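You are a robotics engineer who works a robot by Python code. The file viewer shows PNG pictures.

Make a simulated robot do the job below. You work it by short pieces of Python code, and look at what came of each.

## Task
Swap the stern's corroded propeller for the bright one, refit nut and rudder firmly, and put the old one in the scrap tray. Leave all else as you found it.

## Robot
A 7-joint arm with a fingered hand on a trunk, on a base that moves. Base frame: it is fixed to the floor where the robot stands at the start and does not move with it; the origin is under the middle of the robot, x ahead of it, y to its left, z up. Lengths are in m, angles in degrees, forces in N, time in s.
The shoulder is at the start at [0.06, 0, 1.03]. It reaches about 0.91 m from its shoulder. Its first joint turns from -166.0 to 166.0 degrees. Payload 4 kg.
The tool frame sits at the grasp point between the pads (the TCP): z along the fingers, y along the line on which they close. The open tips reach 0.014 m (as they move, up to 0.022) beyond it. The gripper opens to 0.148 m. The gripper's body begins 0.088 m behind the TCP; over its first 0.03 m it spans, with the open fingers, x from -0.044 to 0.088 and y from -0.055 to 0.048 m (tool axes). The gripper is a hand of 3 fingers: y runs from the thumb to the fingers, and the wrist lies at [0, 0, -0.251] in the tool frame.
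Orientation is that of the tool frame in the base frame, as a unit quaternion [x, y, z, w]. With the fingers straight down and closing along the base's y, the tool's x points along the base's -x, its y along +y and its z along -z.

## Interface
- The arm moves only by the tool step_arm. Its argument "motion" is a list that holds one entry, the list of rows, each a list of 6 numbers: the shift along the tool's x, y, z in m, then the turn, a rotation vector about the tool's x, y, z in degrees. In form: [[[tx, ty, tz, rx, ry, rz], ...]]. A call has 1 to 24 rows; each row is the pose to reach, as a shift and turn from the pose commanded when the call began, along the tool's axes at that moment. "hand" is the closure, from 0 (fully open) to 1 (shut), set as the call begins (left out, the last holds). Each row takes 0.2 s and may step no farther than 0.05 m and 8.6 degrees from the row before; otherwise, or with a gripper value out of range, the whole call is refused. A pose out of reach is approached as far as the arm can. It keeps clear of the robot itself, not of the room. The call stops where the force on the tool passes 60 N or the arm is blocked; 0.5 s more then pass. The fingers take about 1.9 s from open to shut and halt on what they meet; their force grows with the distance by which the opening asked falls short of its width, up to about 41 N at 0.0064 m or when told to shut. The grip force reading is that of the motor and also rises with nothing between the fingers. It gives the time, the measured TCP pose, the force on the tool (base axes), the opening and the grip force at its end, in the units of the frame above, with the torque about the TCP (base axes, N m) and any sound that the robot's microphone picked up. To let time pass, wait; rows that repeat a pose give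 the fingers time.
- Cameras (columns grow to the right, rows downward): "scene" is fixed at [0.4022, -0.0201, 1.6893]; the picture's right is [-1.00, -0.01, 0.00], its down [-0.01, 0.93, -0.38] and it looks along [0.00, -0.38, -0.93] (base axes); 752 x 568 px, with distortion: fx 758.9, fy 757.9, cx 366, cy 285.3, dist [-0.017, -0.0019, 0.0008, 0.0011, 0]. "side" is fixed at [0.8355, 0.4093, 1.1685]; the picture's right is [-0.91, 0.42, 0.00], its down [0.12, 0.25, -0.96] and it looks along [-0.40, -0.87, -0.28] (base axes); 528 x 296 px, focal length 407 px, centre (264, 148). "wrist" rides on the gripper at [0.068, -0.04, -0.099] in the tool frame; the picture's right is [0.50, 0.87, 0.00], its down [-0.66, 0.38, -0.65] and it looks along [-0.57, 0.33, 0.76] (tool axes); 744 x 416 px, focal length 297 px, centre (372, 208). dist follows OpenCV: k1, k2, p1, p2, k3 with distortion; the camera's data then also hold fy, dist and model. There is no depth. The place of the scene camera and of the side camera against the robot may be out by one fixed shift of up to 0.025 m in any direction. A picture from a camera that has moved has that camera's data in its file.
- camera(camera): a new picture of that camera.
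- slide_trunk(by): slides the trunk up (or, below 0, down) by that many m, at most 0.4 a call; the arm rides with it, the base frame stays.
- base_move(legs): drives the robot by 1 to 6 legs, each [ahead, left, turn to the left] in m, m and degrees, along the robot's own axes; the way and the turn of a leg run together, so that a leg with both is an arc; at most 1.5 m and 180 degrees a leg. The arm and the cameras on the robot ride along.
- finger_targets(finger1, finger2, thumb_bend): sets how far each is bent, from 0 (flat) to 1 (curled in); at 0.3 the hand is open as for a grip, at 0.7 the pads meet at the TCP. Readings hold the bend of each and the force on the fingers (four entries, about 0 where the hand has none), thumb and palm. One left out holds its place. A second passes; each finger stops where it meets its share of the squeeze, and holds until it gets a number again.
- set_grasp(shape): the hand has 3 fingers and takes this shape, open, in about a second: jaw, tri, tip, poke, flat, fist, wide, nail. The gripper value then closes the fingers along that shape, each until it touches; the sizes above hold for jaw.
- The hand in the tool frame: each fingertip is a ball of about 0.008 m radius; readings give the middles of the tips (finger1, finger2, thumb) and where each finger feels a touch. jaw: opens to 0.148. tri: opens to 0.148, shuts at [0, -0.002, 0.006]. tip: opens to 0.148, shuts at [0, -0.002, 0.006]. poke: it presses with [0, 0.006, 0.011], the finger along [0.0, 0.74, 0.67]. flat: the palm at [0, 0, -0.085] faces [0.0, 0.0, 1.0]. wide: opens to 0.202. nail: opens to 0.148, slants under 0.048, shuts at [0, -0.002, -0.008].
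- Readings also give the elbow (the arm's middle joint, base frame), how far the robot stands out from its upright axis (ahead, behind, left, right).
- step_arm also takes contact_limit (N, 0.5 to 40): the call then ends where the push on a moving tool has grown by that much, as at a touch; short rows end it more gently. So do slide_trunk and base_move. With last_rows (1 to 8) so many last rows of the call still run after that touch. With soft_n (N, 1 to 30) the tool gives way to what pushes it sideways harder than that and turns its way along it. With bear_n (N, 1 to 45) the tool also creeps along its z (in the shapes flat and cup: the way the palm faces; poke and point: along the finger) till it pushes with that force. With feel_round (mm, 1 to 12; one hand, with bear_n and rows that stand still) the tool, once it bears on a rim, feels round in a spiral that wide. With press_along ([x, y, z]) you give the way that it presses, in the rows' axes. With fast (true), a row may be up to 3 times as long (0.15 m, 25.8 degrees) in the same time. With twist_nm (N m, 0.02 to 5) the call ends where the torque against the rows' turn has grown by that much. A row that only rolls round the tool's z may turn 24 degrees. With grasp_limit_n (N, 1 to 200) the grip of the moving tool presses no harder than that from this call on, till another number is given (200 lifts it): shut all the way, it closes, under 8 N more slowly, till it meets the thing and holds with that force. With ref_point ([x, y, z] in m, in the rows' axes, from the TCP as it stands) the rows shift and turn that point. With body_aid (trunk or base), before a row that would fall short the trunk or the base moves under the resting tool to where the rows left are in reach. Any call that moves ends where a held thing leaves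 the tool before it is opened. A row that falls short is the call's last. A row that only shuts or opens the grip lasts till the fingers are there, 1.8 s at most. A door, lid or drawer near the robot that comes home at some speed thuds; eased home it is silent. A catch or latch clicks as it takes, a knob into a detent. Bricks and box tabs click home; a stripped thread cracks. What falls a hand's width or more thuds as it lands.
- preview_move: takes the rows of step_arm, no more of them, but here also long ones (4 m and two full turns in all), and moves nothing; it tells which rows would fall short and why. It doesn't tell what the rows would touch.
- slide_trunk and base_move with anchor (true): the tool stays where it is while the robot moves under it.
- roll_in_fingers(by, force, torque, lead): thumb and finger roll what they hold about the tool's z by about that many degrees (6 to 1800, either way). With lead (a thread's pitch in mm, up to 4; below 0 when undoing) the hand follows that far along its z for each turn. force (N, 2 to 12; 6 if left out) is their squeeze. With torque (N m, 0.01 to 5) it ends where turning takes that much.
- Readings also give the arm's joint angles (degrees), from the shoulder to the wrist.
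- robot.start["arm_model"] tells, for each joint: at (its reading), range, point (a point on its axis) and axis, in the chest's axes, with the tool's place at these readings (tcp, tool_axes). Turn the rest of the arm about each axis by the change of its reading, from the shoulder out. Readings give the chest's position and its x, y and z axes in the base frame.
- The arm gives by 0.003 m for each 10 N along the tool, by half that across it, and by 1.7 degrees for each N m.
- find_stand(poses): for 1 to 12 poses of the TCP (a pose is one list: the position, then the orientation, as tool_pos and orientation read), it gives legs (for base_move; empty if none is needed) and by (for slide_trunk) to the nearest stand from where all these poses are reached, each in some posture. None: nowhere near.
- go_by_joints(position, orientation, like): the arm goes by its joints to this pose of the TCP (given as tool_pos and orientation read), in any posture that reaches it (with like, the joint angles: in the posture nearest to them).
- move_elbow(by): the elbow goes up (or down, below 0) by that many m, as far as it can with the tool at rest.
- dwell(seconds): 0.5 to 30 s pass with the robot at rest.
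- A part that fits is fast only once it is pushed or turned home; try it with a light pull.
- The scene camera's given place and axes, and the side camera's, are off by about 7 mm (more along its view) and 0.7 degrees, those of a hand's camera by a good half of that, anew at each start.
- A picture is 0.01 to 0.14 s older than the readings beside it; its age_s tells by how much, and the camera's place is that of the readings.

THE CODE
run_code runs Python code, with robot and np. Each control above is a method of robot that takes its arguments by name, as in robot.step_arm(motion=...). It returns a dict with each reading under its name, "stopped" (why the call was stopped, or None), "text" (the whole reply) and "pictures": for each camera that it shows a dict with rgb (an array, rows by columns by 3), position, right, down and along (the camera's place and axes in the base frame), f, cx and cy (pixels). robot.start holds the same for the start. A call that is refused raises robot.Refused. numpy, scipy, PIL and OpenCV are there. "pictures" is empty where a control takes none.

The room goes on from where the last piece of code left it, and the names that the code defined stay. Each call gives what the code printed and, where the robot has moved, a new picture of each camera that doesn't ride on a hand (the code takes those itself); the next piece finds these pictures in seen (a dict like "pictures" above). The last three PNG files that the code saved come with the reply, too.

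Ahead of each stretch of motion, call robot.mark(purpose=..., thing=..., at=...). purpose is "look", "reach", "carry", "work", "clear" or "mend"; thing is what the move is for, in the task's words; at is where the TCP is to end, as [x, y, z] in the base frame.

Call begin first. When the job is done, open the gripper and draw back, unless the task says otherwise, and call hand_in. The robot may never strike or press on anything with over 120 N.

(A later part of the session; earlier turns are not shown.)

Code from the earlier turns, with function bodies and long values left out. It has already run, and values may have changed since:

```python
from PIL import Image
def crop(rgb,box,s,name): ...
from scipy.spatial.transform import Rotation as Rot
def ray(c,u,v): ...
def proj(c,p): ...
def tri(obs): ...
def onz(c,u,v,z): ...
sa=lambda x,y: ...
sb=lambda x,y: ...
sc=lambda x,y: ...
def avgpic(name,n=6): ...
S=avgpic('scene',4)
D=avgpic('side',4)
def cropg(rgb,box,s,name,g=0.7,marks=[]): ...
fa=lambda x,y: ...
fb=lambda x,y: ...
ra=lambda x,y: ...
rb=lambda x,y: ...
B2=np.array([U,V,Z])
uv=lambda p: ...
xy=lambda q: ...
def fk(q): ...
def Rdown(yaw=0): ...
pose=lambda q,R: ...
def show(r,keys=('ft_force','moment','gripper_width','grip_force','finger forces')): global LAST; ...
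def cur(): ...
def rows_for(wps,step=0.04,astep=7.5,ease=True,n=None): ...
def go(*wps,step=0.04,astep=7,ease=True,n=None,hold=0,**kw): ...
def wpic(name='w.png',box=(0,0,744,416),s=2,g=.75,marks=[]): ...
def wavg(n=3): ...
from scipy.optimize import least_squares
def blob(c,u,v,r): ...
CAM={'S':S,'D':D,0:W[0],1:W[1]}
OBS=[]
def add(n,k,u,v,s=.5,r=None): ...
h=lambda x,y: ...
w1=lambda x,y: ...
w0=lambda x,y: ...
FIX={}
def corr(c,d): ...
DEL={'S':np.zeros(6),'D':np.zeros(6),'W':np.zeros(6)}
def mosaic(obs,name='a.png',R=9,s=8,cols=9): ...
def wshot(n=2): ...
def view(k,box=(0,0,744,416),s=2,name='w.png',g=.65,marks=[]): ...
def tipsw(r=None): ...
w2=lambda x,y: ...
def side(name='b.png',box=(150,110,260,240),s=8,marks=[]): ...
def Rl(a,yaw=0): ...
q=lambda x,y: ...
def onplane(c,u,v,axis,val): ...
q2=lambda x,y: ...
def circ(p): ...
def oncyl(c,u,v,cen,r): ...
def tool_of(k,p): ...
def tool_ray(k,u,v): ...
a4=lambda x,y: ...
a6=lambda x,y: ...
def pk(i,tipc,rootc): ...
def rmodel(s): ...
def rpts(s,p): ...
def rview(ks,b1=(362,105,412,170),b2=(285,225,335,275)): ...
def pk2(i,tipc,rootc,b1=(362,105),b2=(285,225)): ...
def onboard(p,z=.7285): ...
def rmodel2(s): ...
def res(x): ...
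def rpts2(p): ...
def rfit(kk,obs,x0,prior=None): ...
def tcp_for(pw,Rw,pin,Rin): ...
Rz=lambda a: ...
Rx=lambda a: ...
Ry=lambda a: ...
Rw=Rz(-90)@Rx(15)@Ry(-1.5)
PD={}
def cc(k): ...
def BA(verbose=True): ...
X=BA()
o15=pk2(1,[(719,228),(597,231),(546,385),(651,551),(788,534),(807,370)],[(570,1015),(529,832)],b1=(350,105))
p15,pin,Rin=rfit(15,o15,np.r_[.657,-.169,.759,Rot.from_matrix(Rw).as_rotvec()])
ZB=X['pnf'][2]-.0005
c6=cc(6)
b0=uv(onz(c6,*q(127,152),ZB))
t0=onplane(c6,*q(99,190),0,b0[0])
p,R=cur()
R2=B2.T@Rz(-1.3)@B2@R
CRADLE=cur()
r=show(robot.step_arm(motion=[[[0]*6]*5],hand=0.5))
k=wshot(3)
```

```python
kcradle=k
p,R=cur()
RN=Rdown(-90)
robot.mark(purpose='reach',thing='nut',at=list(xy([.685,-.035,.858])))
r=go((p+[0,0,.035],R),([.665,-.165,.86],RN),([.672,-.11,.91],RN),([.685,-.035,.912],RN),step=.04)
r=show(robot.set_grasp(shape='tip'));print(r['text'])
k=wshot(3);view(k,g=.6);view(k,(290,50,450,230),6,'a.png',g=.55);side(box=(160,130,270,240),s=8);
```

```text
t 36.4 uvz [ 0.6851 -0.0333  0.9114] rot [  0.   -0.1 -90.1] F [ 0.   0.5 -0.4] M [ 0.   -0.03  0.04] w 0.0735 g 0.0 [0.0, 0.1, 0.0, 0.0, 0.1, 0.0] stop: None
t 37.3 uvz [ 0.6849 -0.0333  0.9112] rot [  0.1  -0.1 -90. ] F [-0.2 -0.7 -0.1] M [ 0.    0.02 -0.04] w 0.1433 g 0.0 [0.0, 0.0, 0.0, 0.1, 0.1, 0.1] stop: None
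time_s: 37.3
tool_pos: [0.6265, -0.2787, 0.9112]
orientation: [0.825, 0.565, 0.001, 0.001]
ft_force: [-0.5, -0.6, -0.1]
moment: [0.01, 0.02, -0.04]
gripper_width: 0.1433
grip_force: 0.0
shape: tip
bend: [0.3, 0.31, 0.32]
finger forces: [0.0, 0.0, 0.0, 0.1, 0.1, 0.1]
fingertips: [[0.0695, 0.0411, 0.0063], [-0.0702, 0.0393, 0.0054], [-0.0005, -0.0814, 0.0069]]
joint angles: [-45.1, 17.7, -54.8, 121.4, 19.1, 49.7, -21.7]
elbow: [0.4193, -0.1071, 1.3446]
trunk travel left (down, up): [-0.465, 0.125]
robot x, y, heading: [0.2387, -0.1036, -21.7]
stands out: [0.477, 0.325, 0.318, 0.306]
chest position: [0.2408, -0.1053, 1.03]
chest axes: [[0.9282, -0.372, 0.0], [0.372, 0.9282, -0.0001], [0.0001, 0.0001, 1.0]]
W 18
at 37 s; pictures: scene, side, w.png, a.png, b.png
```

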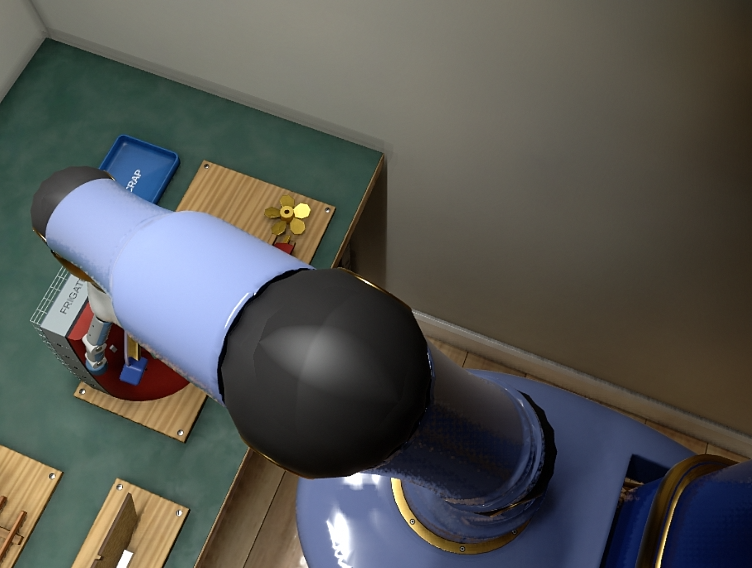

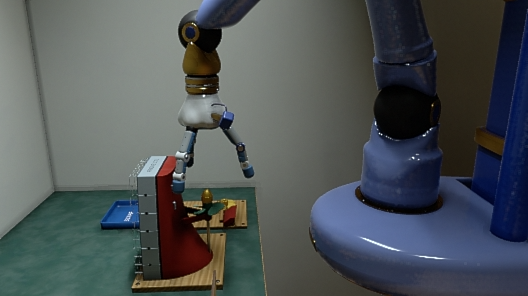

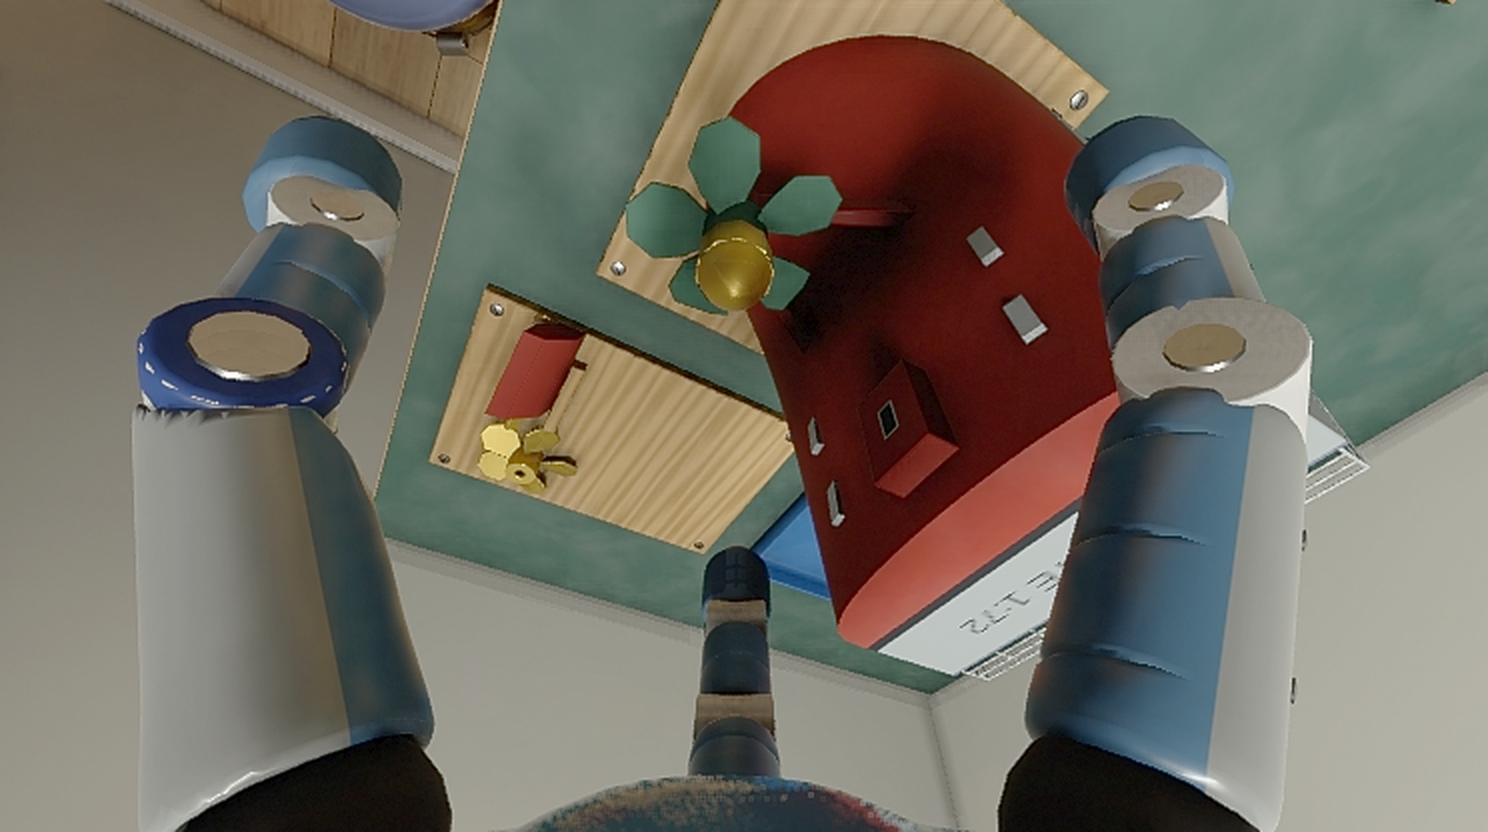

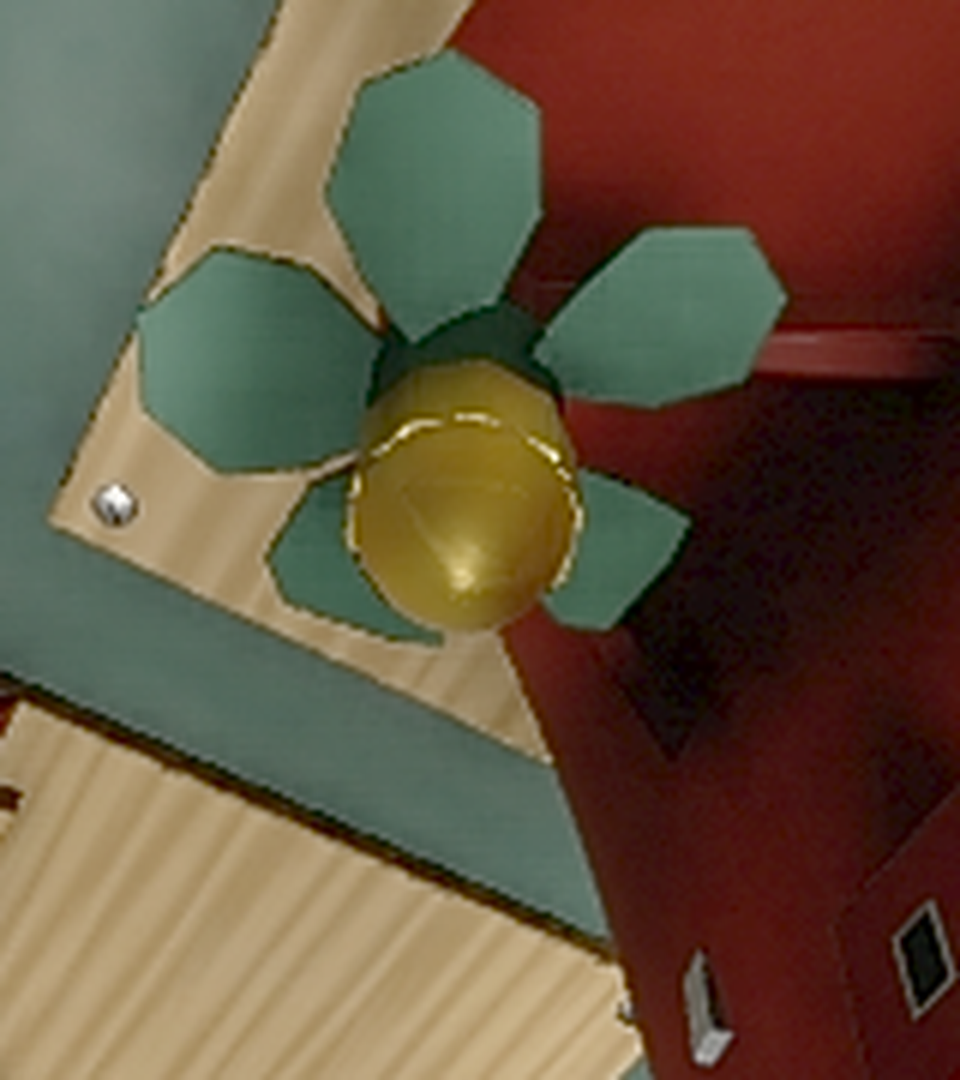

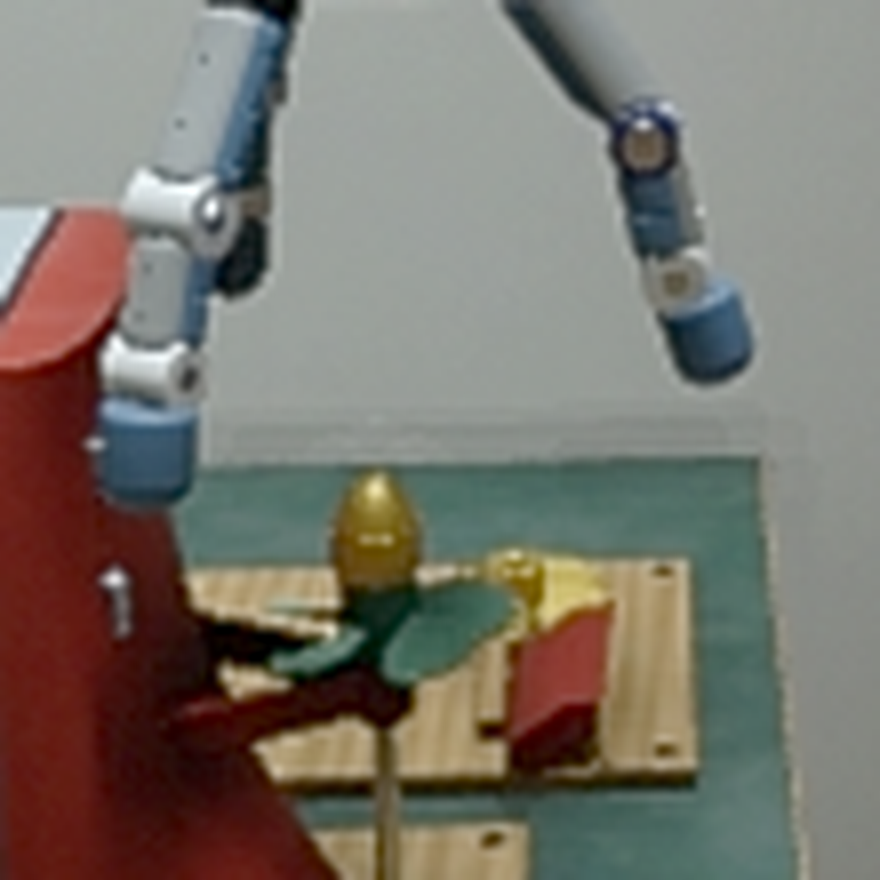

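```python
for n,q_ in dict(sff=(618,268),pnf=(496,309),pff=(443,458),pfb=(699,545),snb=(1079,100),newtop=(520,475)).items(): add(n,18,*h(*q_),.6)
for n,q_ in dict(sff=(925,66),pnf=(553,203),pff=(414,547),pfb=(863,648),sfb=(1295,359),newtop=(583,578)).items(): add(n,17,*h(*q_),.6)
a=view(18,(420,170,490,255),9,None,g=.5);b=view(5,(265,230,335,315),9,None,g=.5)
Image.fromarray(np.hstack([a,b])).save('a.png')
a=view(3,(335,85,400,150),9,None,g=.55);b=view(2,(335,70,400,135),9,None,g=.55);c_=view(18,(335,98,400,163),9,None,g=.55)
Image.fromarray(np.hstack([a,b,c_])).save('b.png')
```

```text
at 37 s; pictures: a.png, b.png
```

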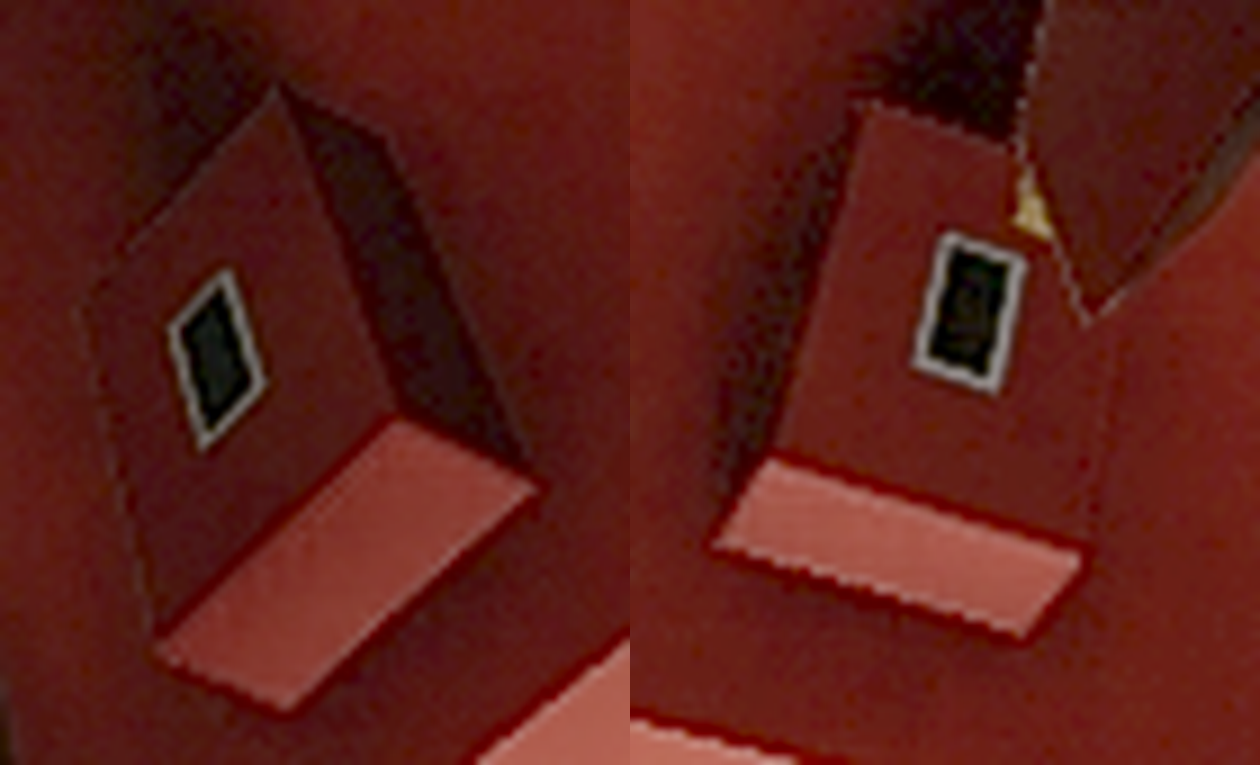

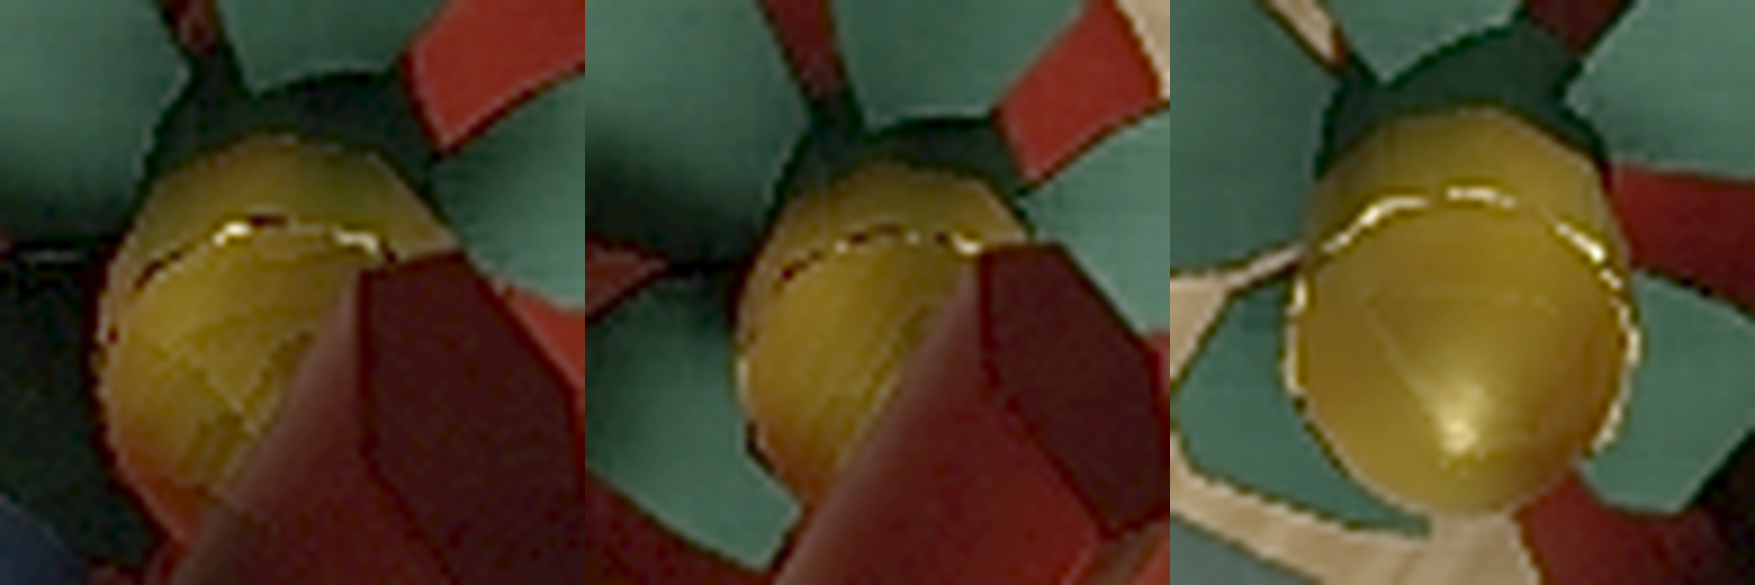

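```python
s18=lambda x,y:(420+x/9-.5,170+y/9-.5);s5=lambda x,y:(265+(x-630)/9-.5,230+y/9-.5)
for n,a_18,a_5 in [('k+o',(397,413),(1090,553)),('k-o',(152,652),(768,453)),('k+i',(543,487),(1023,641)),('k-i',(288,716),(708,545)),('k-b',(80,298),(866,97)),
                   ('sl+b',(229,266),(1028,259)),('sl-b',(166,326),(944,229)),('sl-t',(201,452),(912,366)),('sl+t',(268,386),(997,397))]:
    add(n,18,*s18(*a_18),.4);add(n,5,*s5(*a_5),.4)
X=BA()
n3=lambda x,y:(335+x/9-.5,85+y/9-.5);n2=lambda x,y:(335+(x-585)/9-.5,70+y/9-.5);n18=lambda x,y:(335+(x-1170)/9-.5,98+y/9-.5)
top={3:[n3(*p) for p in [(100,350),(140,280),(225,228),(275,215),(370,236)]],2:[n2(*p) for p in [(737,365),(783,275),(845,238),(900,228),(970,242)]],18:[n18(*p) for p in [(1288,370),(1297,295),(1335,240),(1385,203),(1470,189),(1585,238),(1618,285),(1637,345),(1612,435)]]}
bot={3:[n3(*p) for p in [(150,205),(200,160),(255,135),(330,140),(385,160)]],2:[n2(*p) for p in [(790,205),(870,160),(925,166),(985,182)]],18:[n18(*p) for p in [(1315,200),(1395,122),(1445,110),(1495,107),(1590,158)]]}
def res(x):
    o=[]
    for dd,z in ((top,x[3]),(bot,x[4])):
        for kk,L in dd.items():
            for p_ in L: o.append((np.linalg.norm(uv(onz(cc(kk),*p_,z))[:2]-x[:2])-x[2])/.0003)
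    return np.array(o)
s_=least_squares(res,[.685,-.035,.01,.858,.846],x_scale=.001);print(s_.x,np.std(s_.fun),np.sqrt(np.diag(np.linalg.inv(s_.jac.T@s_.jac))))
AX=s_.x[:2].copy()
cD=cc('D')
for nm,p_ in dict(tip=(505,343),nutbottomfront=(507,527),rim=(505,448)).items(): print(nm,onplane(cD,*rb(*p_)[1:],1,AX[1]+(0 if nm=='tip' else .0098)))
```

```text
S [ 1.9554  7.6648 -1.4482] [-0.4387 -0.0855 -0.0921]
D [10.8267  4.0911 -5.3008] [-0.1656 -0.0816 -0.0326]
W [1.6594 2.6665 0.1484] [0.1656 0.3056 0.1331]
{0: [0.1, 0.1, 0.1], 1: [0.6, 0.8, 0.3], 2: [0.2, -0.3, -0.3], 4: [-0.0, -0.2, -0.0], 5: [-0.6, 0.2, -0.3], 6: [-0.2, 0.5, 0.1], 7: [0.1, -0.8, -0.3], 12: [-0.1, -0.2, 0.1], 15: [1.2, 0.2, 0.5], 17: [-0.4, -0.3, -0.3], 18: [-0.2, -0.0, 0.2]}
fr [0.7905 0.1597 0.7261] [1.2 0.9 2. ]
fr2 [0.9034 0.1589 0.726 ] [25.8  8.1 22. ]
k+i [ 0.7416 -0.0247  0.912 ] [0.7 0.7 1.5]
k+o [ 0.7317 -0.0247  0.9116] [0.7 0.6 1.5]
k-b [ 0.7324 -0.0446  0.882 ] [0.7 0.7 1.6]
k-i [ 0.7416 -0.0451  0.9119] [0.7 0.6 1.5]
k-o [ 0.7319 -0.0448  0.9114] [0.6 0.6 1.5]
kb [0.7042 0.1397 0.7301] [1.  0.9 1.8]
kf [0.622  0.1395 0.73  ] [0.9 0.8 1.7]
newtop [ 0.6643 -0.2782  0.7449] [0.6 0.7 1.5]
pfb [ 0.8095 -0.3111  0.726 ] [0.9 0.9 1.6]
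pff [ 0.6171 -0.3109  0.7262] [0.7 0.8 1.6]
pnb [ 0.8094 -0.1788  0.7262] [0.8 0.7 1.5]
pnf [ 0.6169 -0.179   0.7266] [0.5 0.5 1.4]
r_rt [ 0.7311 -0.035   0.9172] [1.  0.6 1.6]
r_t+u [ 0.6677 -0.029   0.905 ] [0.8 0.6 1.7]
r_t-u [ 0.6679 -0.0409  0.9054] [1.1 0.6 1.9]
r_tb [ 0.6675 -0.0363  0.8793] [1.  0.7 1.9]
r_tt [ 0.6677 -0.0348  0.9148] [0.8 0.6 1.6]
sfb [ 0.8082 -0.1206  0.7297] [1.3 0.7 1.7]
sff [ 0.665  -0.1209  0.7304] [0.5 0.5 1.5]
sl+b [ 0.7317 -0.032   0.8917] [0.7 0.6 1.5]
sl+t [ 0.7319 -0.032   0.9024] [0.7 0.6 1.5]
sl-b [ 0.7317 -0.0377  0.8914] [0.7 0.6 1.5]
sl-t [ 0.7318 -0.0377  0.9023] [0.7 0.6 1.5]
snb [0.8068 0.0513 0.7311] [1.  0.9 2.2]
snf [0.6651 0.0514 0.73  ] [0.7 0.6 1.6]
[('k-b', 18, array([0.2, 0.9]))]
[ 0.686  -0.0348  0.0107  0.8622  0.85  ] 1.7476257787264733 [0.0001 0.0001 0.0001 0.0004 0.0005]
tip [ 0.6851 -0.0348  0.8752]
nutbottomfront [ 0.6851 -0.025   0.8479]
rim [ 0.6849 -0.025   0.8614]
at 37 s; pictures: none, as the robot has not moved
```

```python
AX=np.array([.6858,-.0346])
robot.mark(purpose='reach',thing='nut',at=list(xy([*AX,.861])))
r=go(([AX[0],AX[1]+.0006,.861],RN),step=.008,hand=0.74,grasp_limit_n=200)
print(r['text'])
k=wshot(2);view(k,(230,60,510,320),4,'a.png',g=.55,marks=tipsw());side(box=(160,130,270,240),s=8);
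```

```text
t 39.4 uvz [ 0.6866 -0.0358  0.8616] rot [  0.1  -0.1 -90. ] F [-0.4 -0.1  0.7] M [-0.01  0.01 -0.02] w 0.0406 g 10.8 [0.0, 0.0, 0.0, 0.1, 0.0, 0.0] stop: None
time_s: 39.4
tool_pos: [0.6272, -0.2817, 0.8616]
orientation: [0.825, 0.565, 0.001, 0.001]
ft_force: [-0.4, 0.0, 0.7]
moment: [-0.01, 0.01, -0.02]
gripper_width: 0.0406
grip_force: 10.8
shape: tip
bend: [0.64, 0.64, 0.58]
finger forces: [0.0, 0.0, 0.0, 0.1, 0.0, 0.0]
fingertips: [[0.0183, 0.0111, 0.0028], [-0.0176, 0.0106, 0.0036], [0.0002, -0.0269, 0.0046]]
joint angles: [-39.6, 24.4, -49.9, 124.2, 27.7, 42.9, -29.2]
elbow: [0.4575, -0.1043, 1.3278]
joints allow a turn about the tool's z of: [240.0, -230.0]
trunk travel left (down, up): [-0.465, 0.125]
robot x, y, heading: [0.2387, -0.1037, -21.7]
stands out: [0.481, 0.325, 0.318, 0.306]
chest position: [0.2408, -0.1052, 1.0294]
chest axes: [[0.9282, -0.372, 0.0], [0.372, 0.9282, -0.0001], [0.0001, 0.0001, 1.0]]
W 19
at 39 s; pictures: scene, side, a.png, b.png
```

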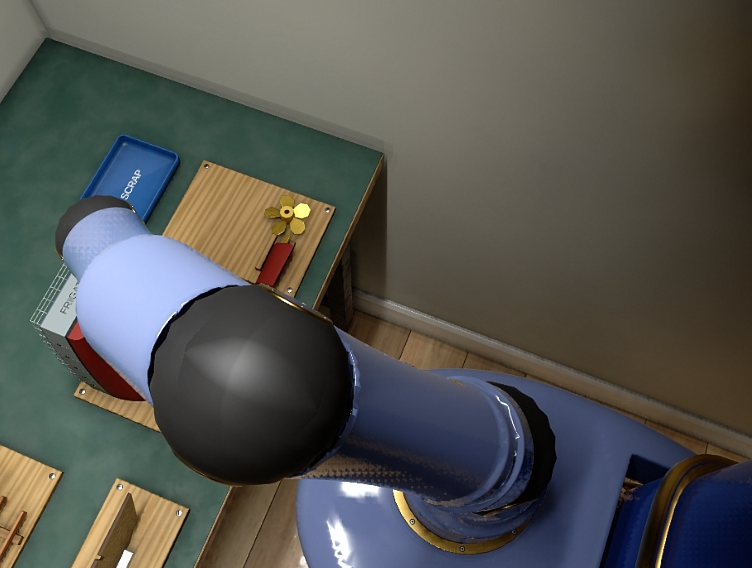

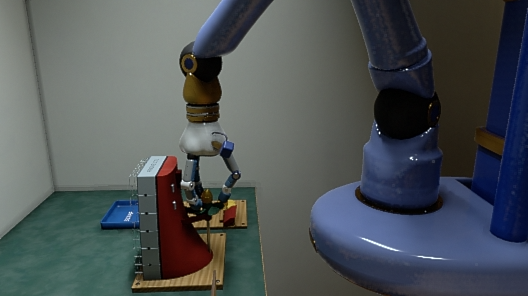

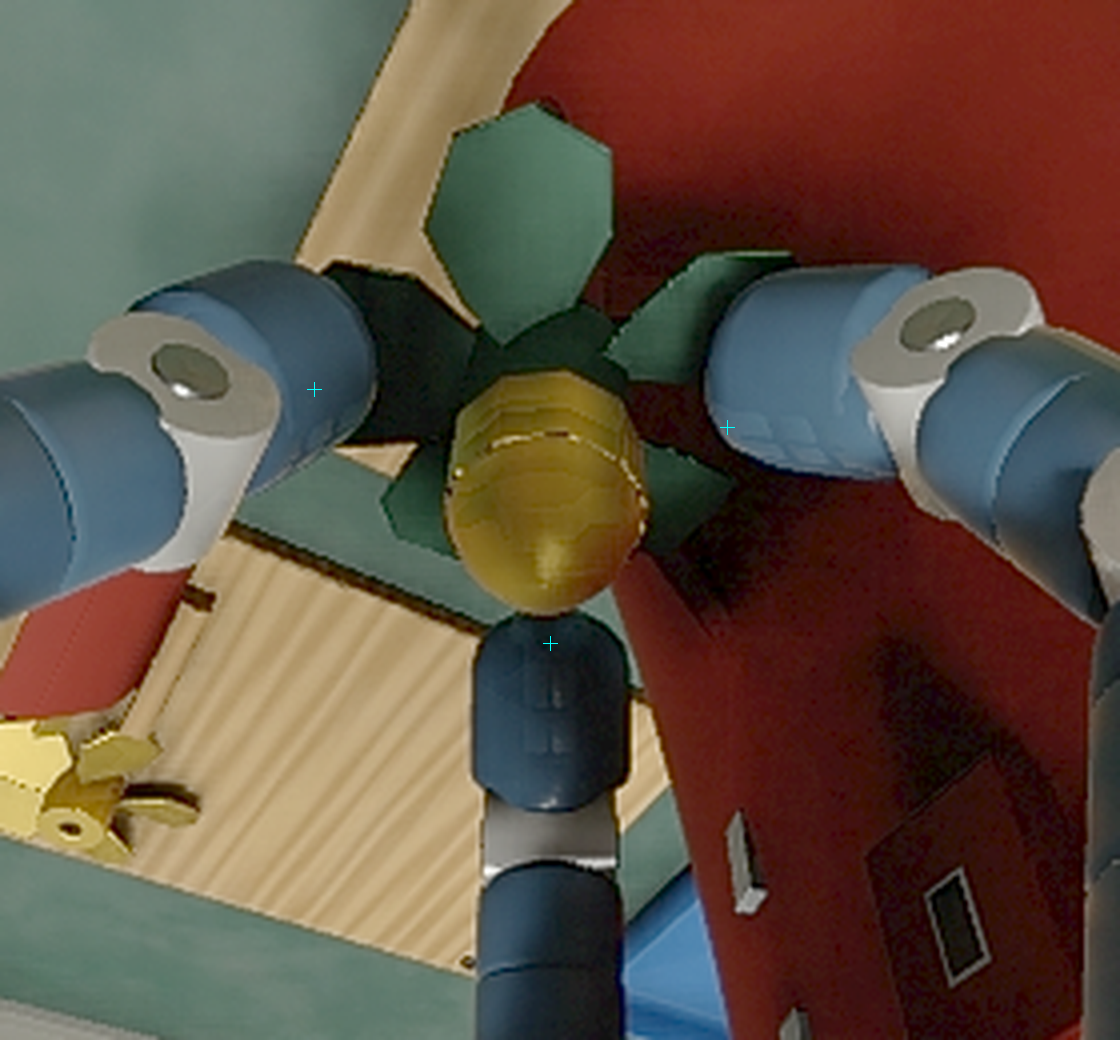

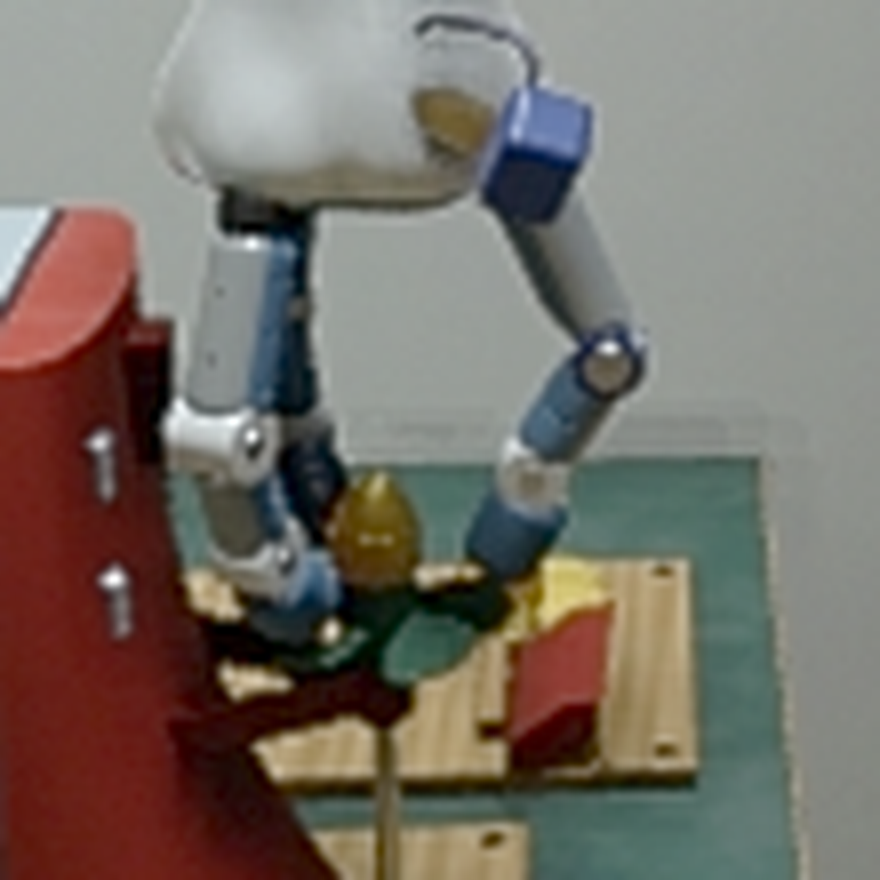

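```python
NUT0=cur()
robot.mark(purpose='work',thing='nut',at=list(xy([*AX,.866])))
r=show(robot.roll_in_fingers(by=-360,force=9,lead=-1.0));print(r['text'])
k=wshot(2);view(k,(230,60,510,320),4,'a.png',g=.55,marks=tipsw());side(box=(160,130,270,240),s=8);
```

```text
t 65.9 uvz [ 0.6714 -0.0517  0.8614] rot [  6.3  -0.3 -23.9] F [-0.  -2.4 -0.4] M [-0.01  0.01 -0.03] w 0.0021 g 9.5 [0.0, 2.3, 0.0, 0.0, 0.0, 0.0] stop: the grip shut on nothing
time_s: 65.9
tool_pos: [0.6073, -0.291, 0.8614]
orientation: [0.383, 0.922, 0.053, 0.013]
ft_force: [-0.9, -2.2, -0.4]
mean force: [-0.57, -1.65, -0.09]
moment: [-0.01, 0.01, -0.03]
gripper_width: 0.0021
grip_force: 9.5
shape: tip
bend: [0.69, 0.7, 0.7]
finger forces: [0.0, 2.3, 0.0, 0.0, 0.0, 0.0]
fingertips: [[0.0062, 0.0072, 0.0068], [-0.0121, 0.0041, 0.0006], [-0.0003, -0.0022, 0.0051]]
touch: [-, [-0.0097, 0.0073, 0.0007], -]
joint angles: [-13.5, 16.8, -26.4, 127.5, 21.7, 39.1, -95.8]
elbow: [0.4212, -0.1637, 1.3408]
trunk travel left (down, up): [-0.465, 0.125]
robot x, y, heading: [0.2387, -0.1037, -21.7]
stands out: [0.47, 0.325, 0.318, 0.306]
chest position: [0.2407, -0.1054, 1.0294]
chest axes: [[0.9282, -0.3721, 0.0], [0.3721, 0.9282, 0.0001], [0.0, -0.0001, 1.0]]
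fingers rolled: -40.0
strokes: 1
stopped: the grip shut on nothing
W 20
at 66 s; pictures: scene, side, a.png, b.png
```

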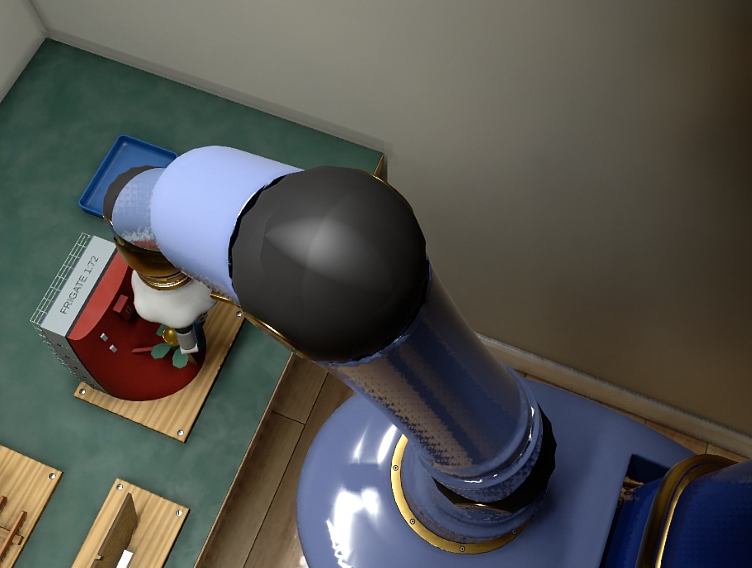

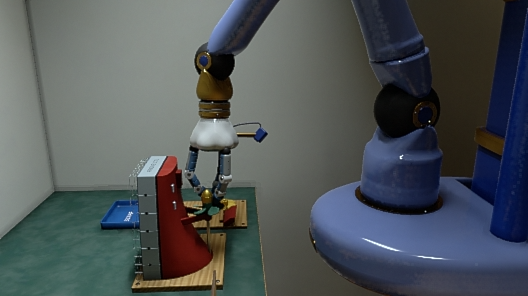

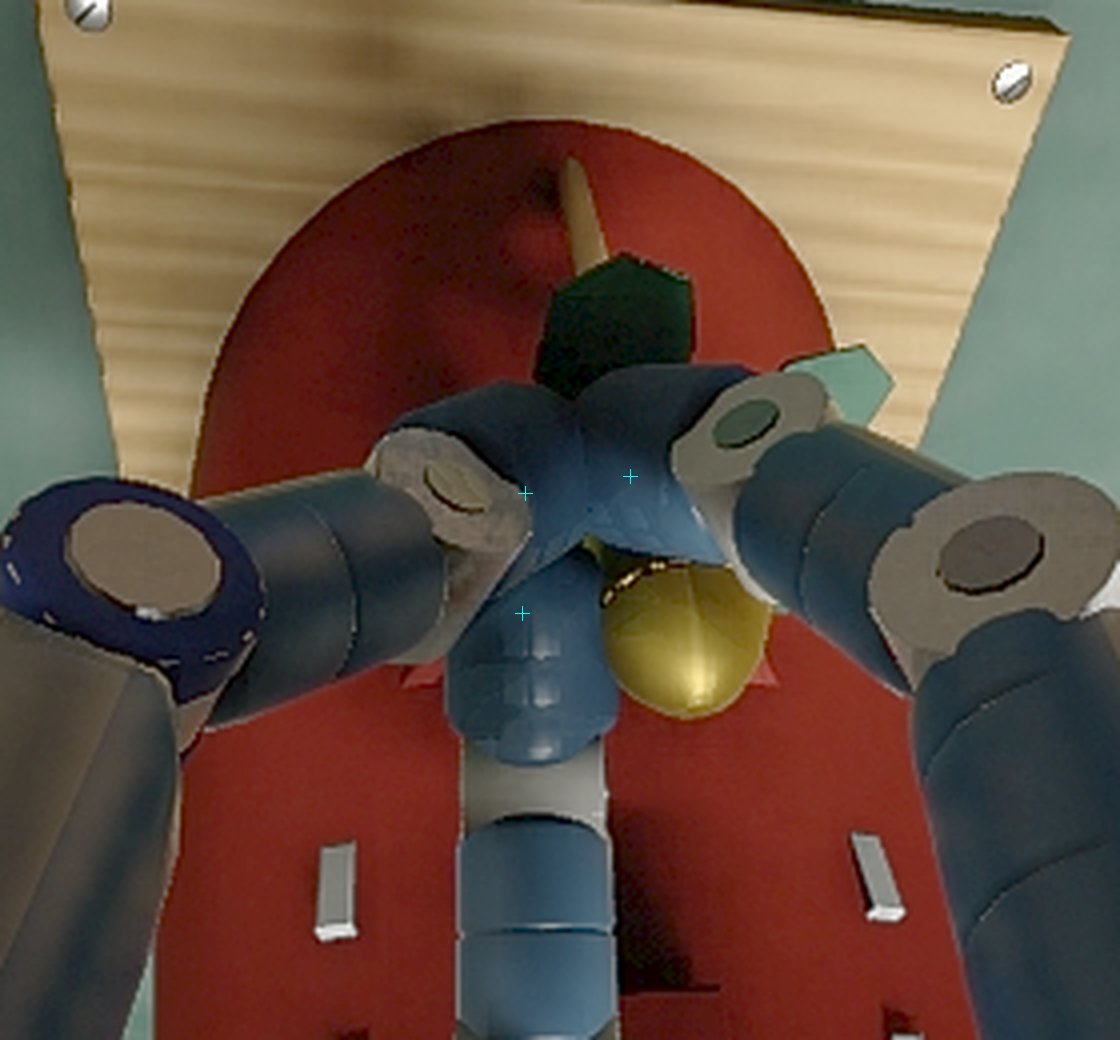

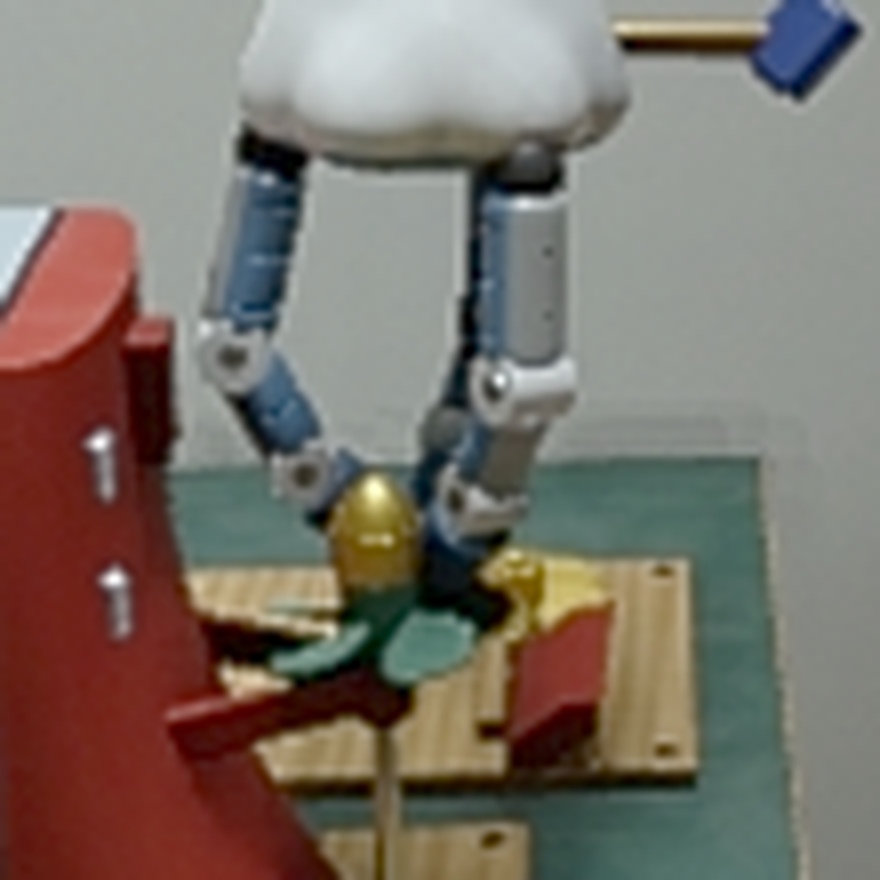

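```python
p,R=cur()
robot.mark(purpose='mend',thing='nut',at=list(xy([*AX,.861])))
r=go((p+[-.002,-.004,.012],R),([.672,-.051,.891],Rdown(-50)),([AX[0],AX[1],.891],Rdown(-108)),([AX[0],AX[1],.874],Rdown(-119)),step=.012,astep=6.8,hand=0.74,grasp_limit_n=20)
print(r['fingertips'],r['joint angles'])
k=wshot(2);view(k,(230,60,510,320),4,'a.png',g=.55);side(box=(160,130,270,240),s=8);
```

```text
t 70.1 uvz [ 0.6861 -0.0333  0.8735] rot [   0.1   -0.4 -119. ] F [-0.1  0.3  0.3] M [-0.03 -0.02  0.01] w 0.0387 g 0.1 [0.5, 0.0, 0.0, 0.0, 0.0, 0.0] stop: None
[[0.0225, 0.0146, 0.0061], [-0.0233, 0.0122, 0.006], [0.0005, -0.0277, 0.0056]] [-36.7, 20.5, -45.0, 123.9, 21.0, 42.9, 6.3]
W 21
at 70 s; pictures: scene, side, a.png, b.png
```

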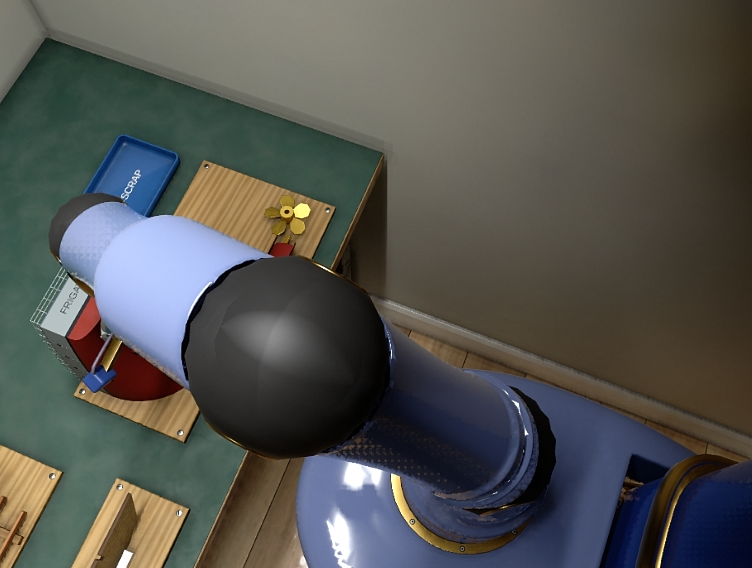

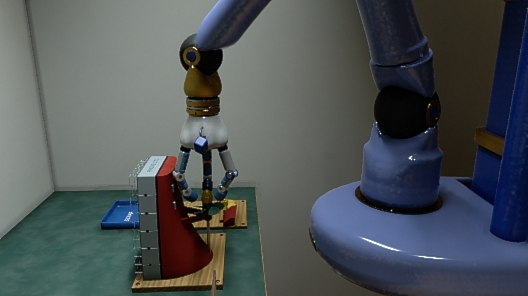

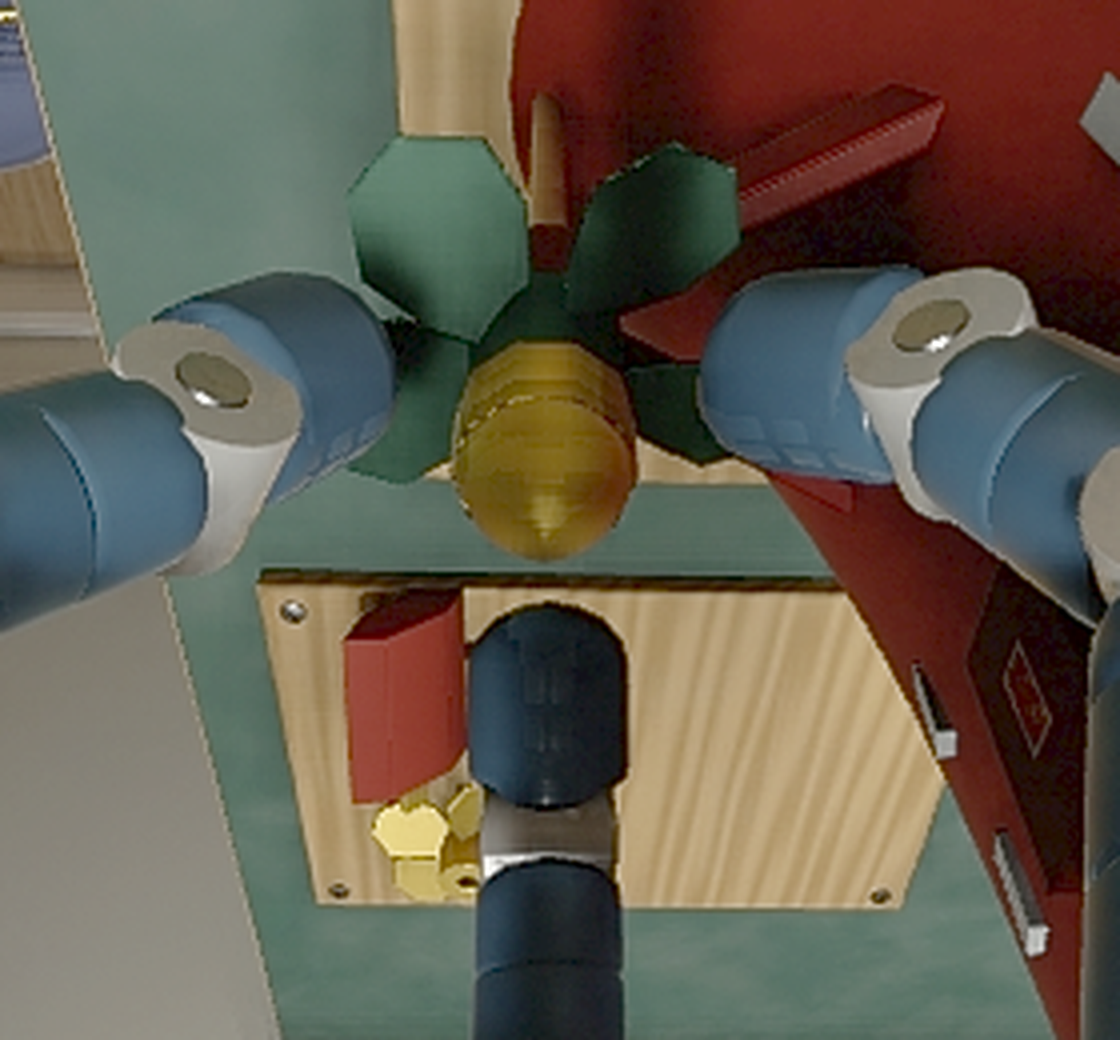

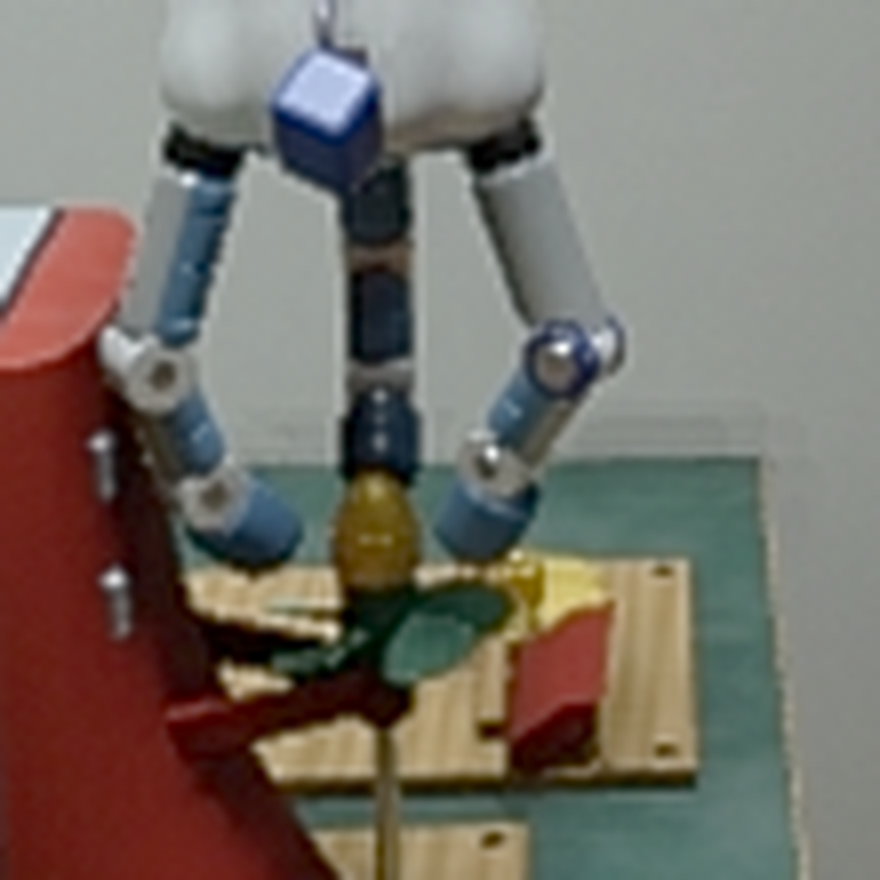

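```python
robot.mark(purpose='work',thing='nut',at=list(xy([*AX,.862])))
r=go(([AX[0]-.0003,AX[1]+.0005,.861],Rdown(-117)),step=.006,hand=0.81)
print(r['fingertips'])
r=show(robot.step_arm(motion=[[[0]*6]*2],hand=1,grasp_limit_n=20));print(r['fingertips'],r.get('touch'),uv(r['mean force']))
k=wshot(2);view(k,(290,100,450,240),6,'a.png',g=.55);
```

```text
t 71.1 uvz [ 0.6862 -0.0337  0.8597] rot [   0.1    0.  -117. ] F [-0.5 -0.6 -0.5] M [ 0.02  0.01 -0.01] w 0.0275 g 0.0 [0.0, 0.1, 0.0, 0.0, 0.0, 0.0] stop: None
[[0.0163, 0.0083, 0.0038], [-0.0157, 0.0099, 0.0055], [0.0002, -0.0192, 0.0042]]
t 72.4 uvz [ 0.6864 -0.0332  0.8584] rot [   0.1    0.2 -117. ] F [-0.5  0.  -0.1] M [-0.02  0.02 -0.02] w 0.0169 g 14.2 [13.2, 12.2, 0.0, 0.0, 13.2, 0.1] stop: None
[[0.0132, 0.0083, 0.0057], [-0.013, 0.0082, 0.0058], [-0.0002, -0.0159, 0.0061]] [[0.0091, 0.005, 0.0067], [-0.01, 0.0066, 0.0057], [0.001, -0.0116, 0.0064]] [-0.1006 -0.2106  0.26  ]
W 22
at 72 s; pictures: scene, side, a.png
```

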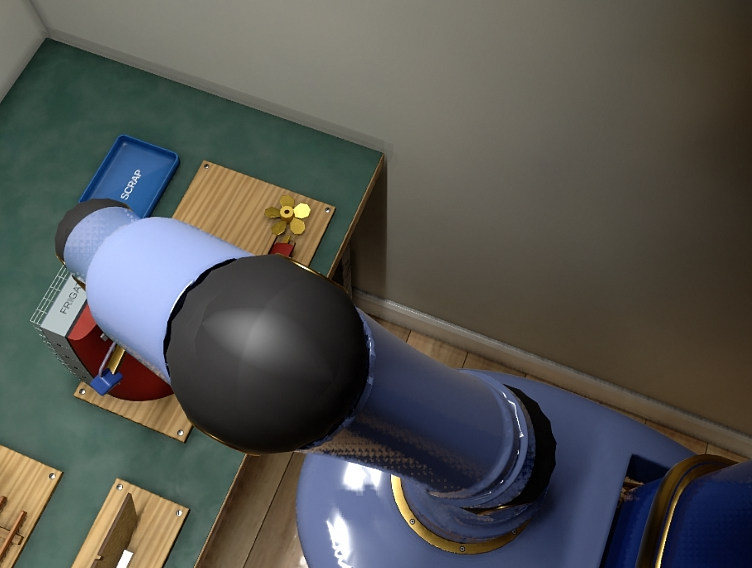

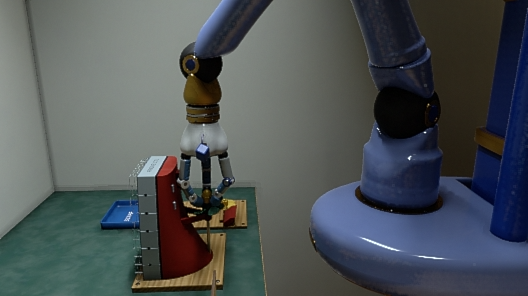

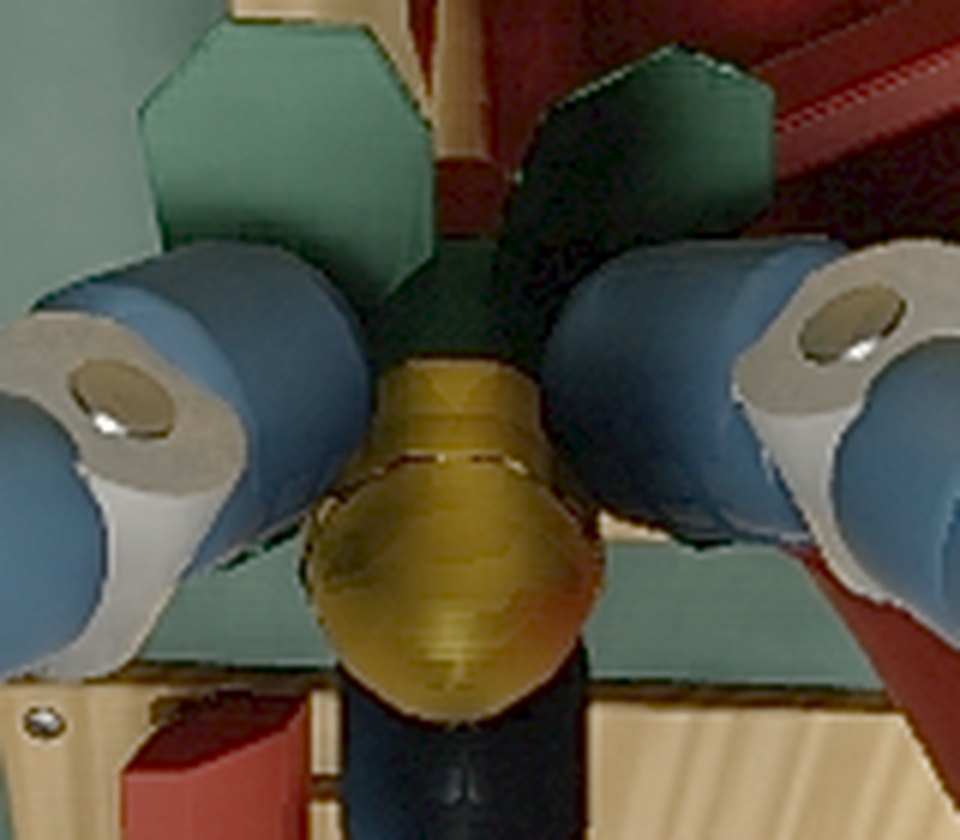

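```python
def turn_rows(a,dz=0,n=4): return [[0,0,-dz*(i+1)/n,0,0,a*(i+1)/n] for i in range(n)]
rows=turn_rows(-55,0.0012,7);rows+=[rows[-1]]*2
r=show(robot.step_arm(motion=[rows],twist_nm=0.9));print(r['fingertips'],r.get('touch'),uv(r['mean force']))
k=wshot(2);a=view(k-1,(290,100,450,240),5,None,g=.55);b=view(k,(290,100,450,240),5,None,g=.55);Image.fromarray(np.hstack([a,b])).save('a.png');side(box=(160,130,270,240),s=8);
```

```text
t 74.7 uvz [ 0.6838 -0.0354  0.8597] rot [ -0.3   0.3 -61.6] F [-0.8 -2.4 -2.2] M [0.01 0.01 0.01] w 0.016 g 19.4 [21.3, 18.4, 0.0, 0.0, 17.5, 0.0] stop: None
[[0.0159, 0.0023, 0.0053], [-0.0117, 0.0104, 0.005], [-0.0002, -0.0145, 0.0052]] [[0.0116, 0.0025, 0.0049], [-0.0067, 0.0068, 0.0046], [0.0012, -0.0106, 0.0058]] [ 0.0495 -3.7778 -2.93  ]
W 23
at 75 s; pictures: scene, side, a.png, b.png
```

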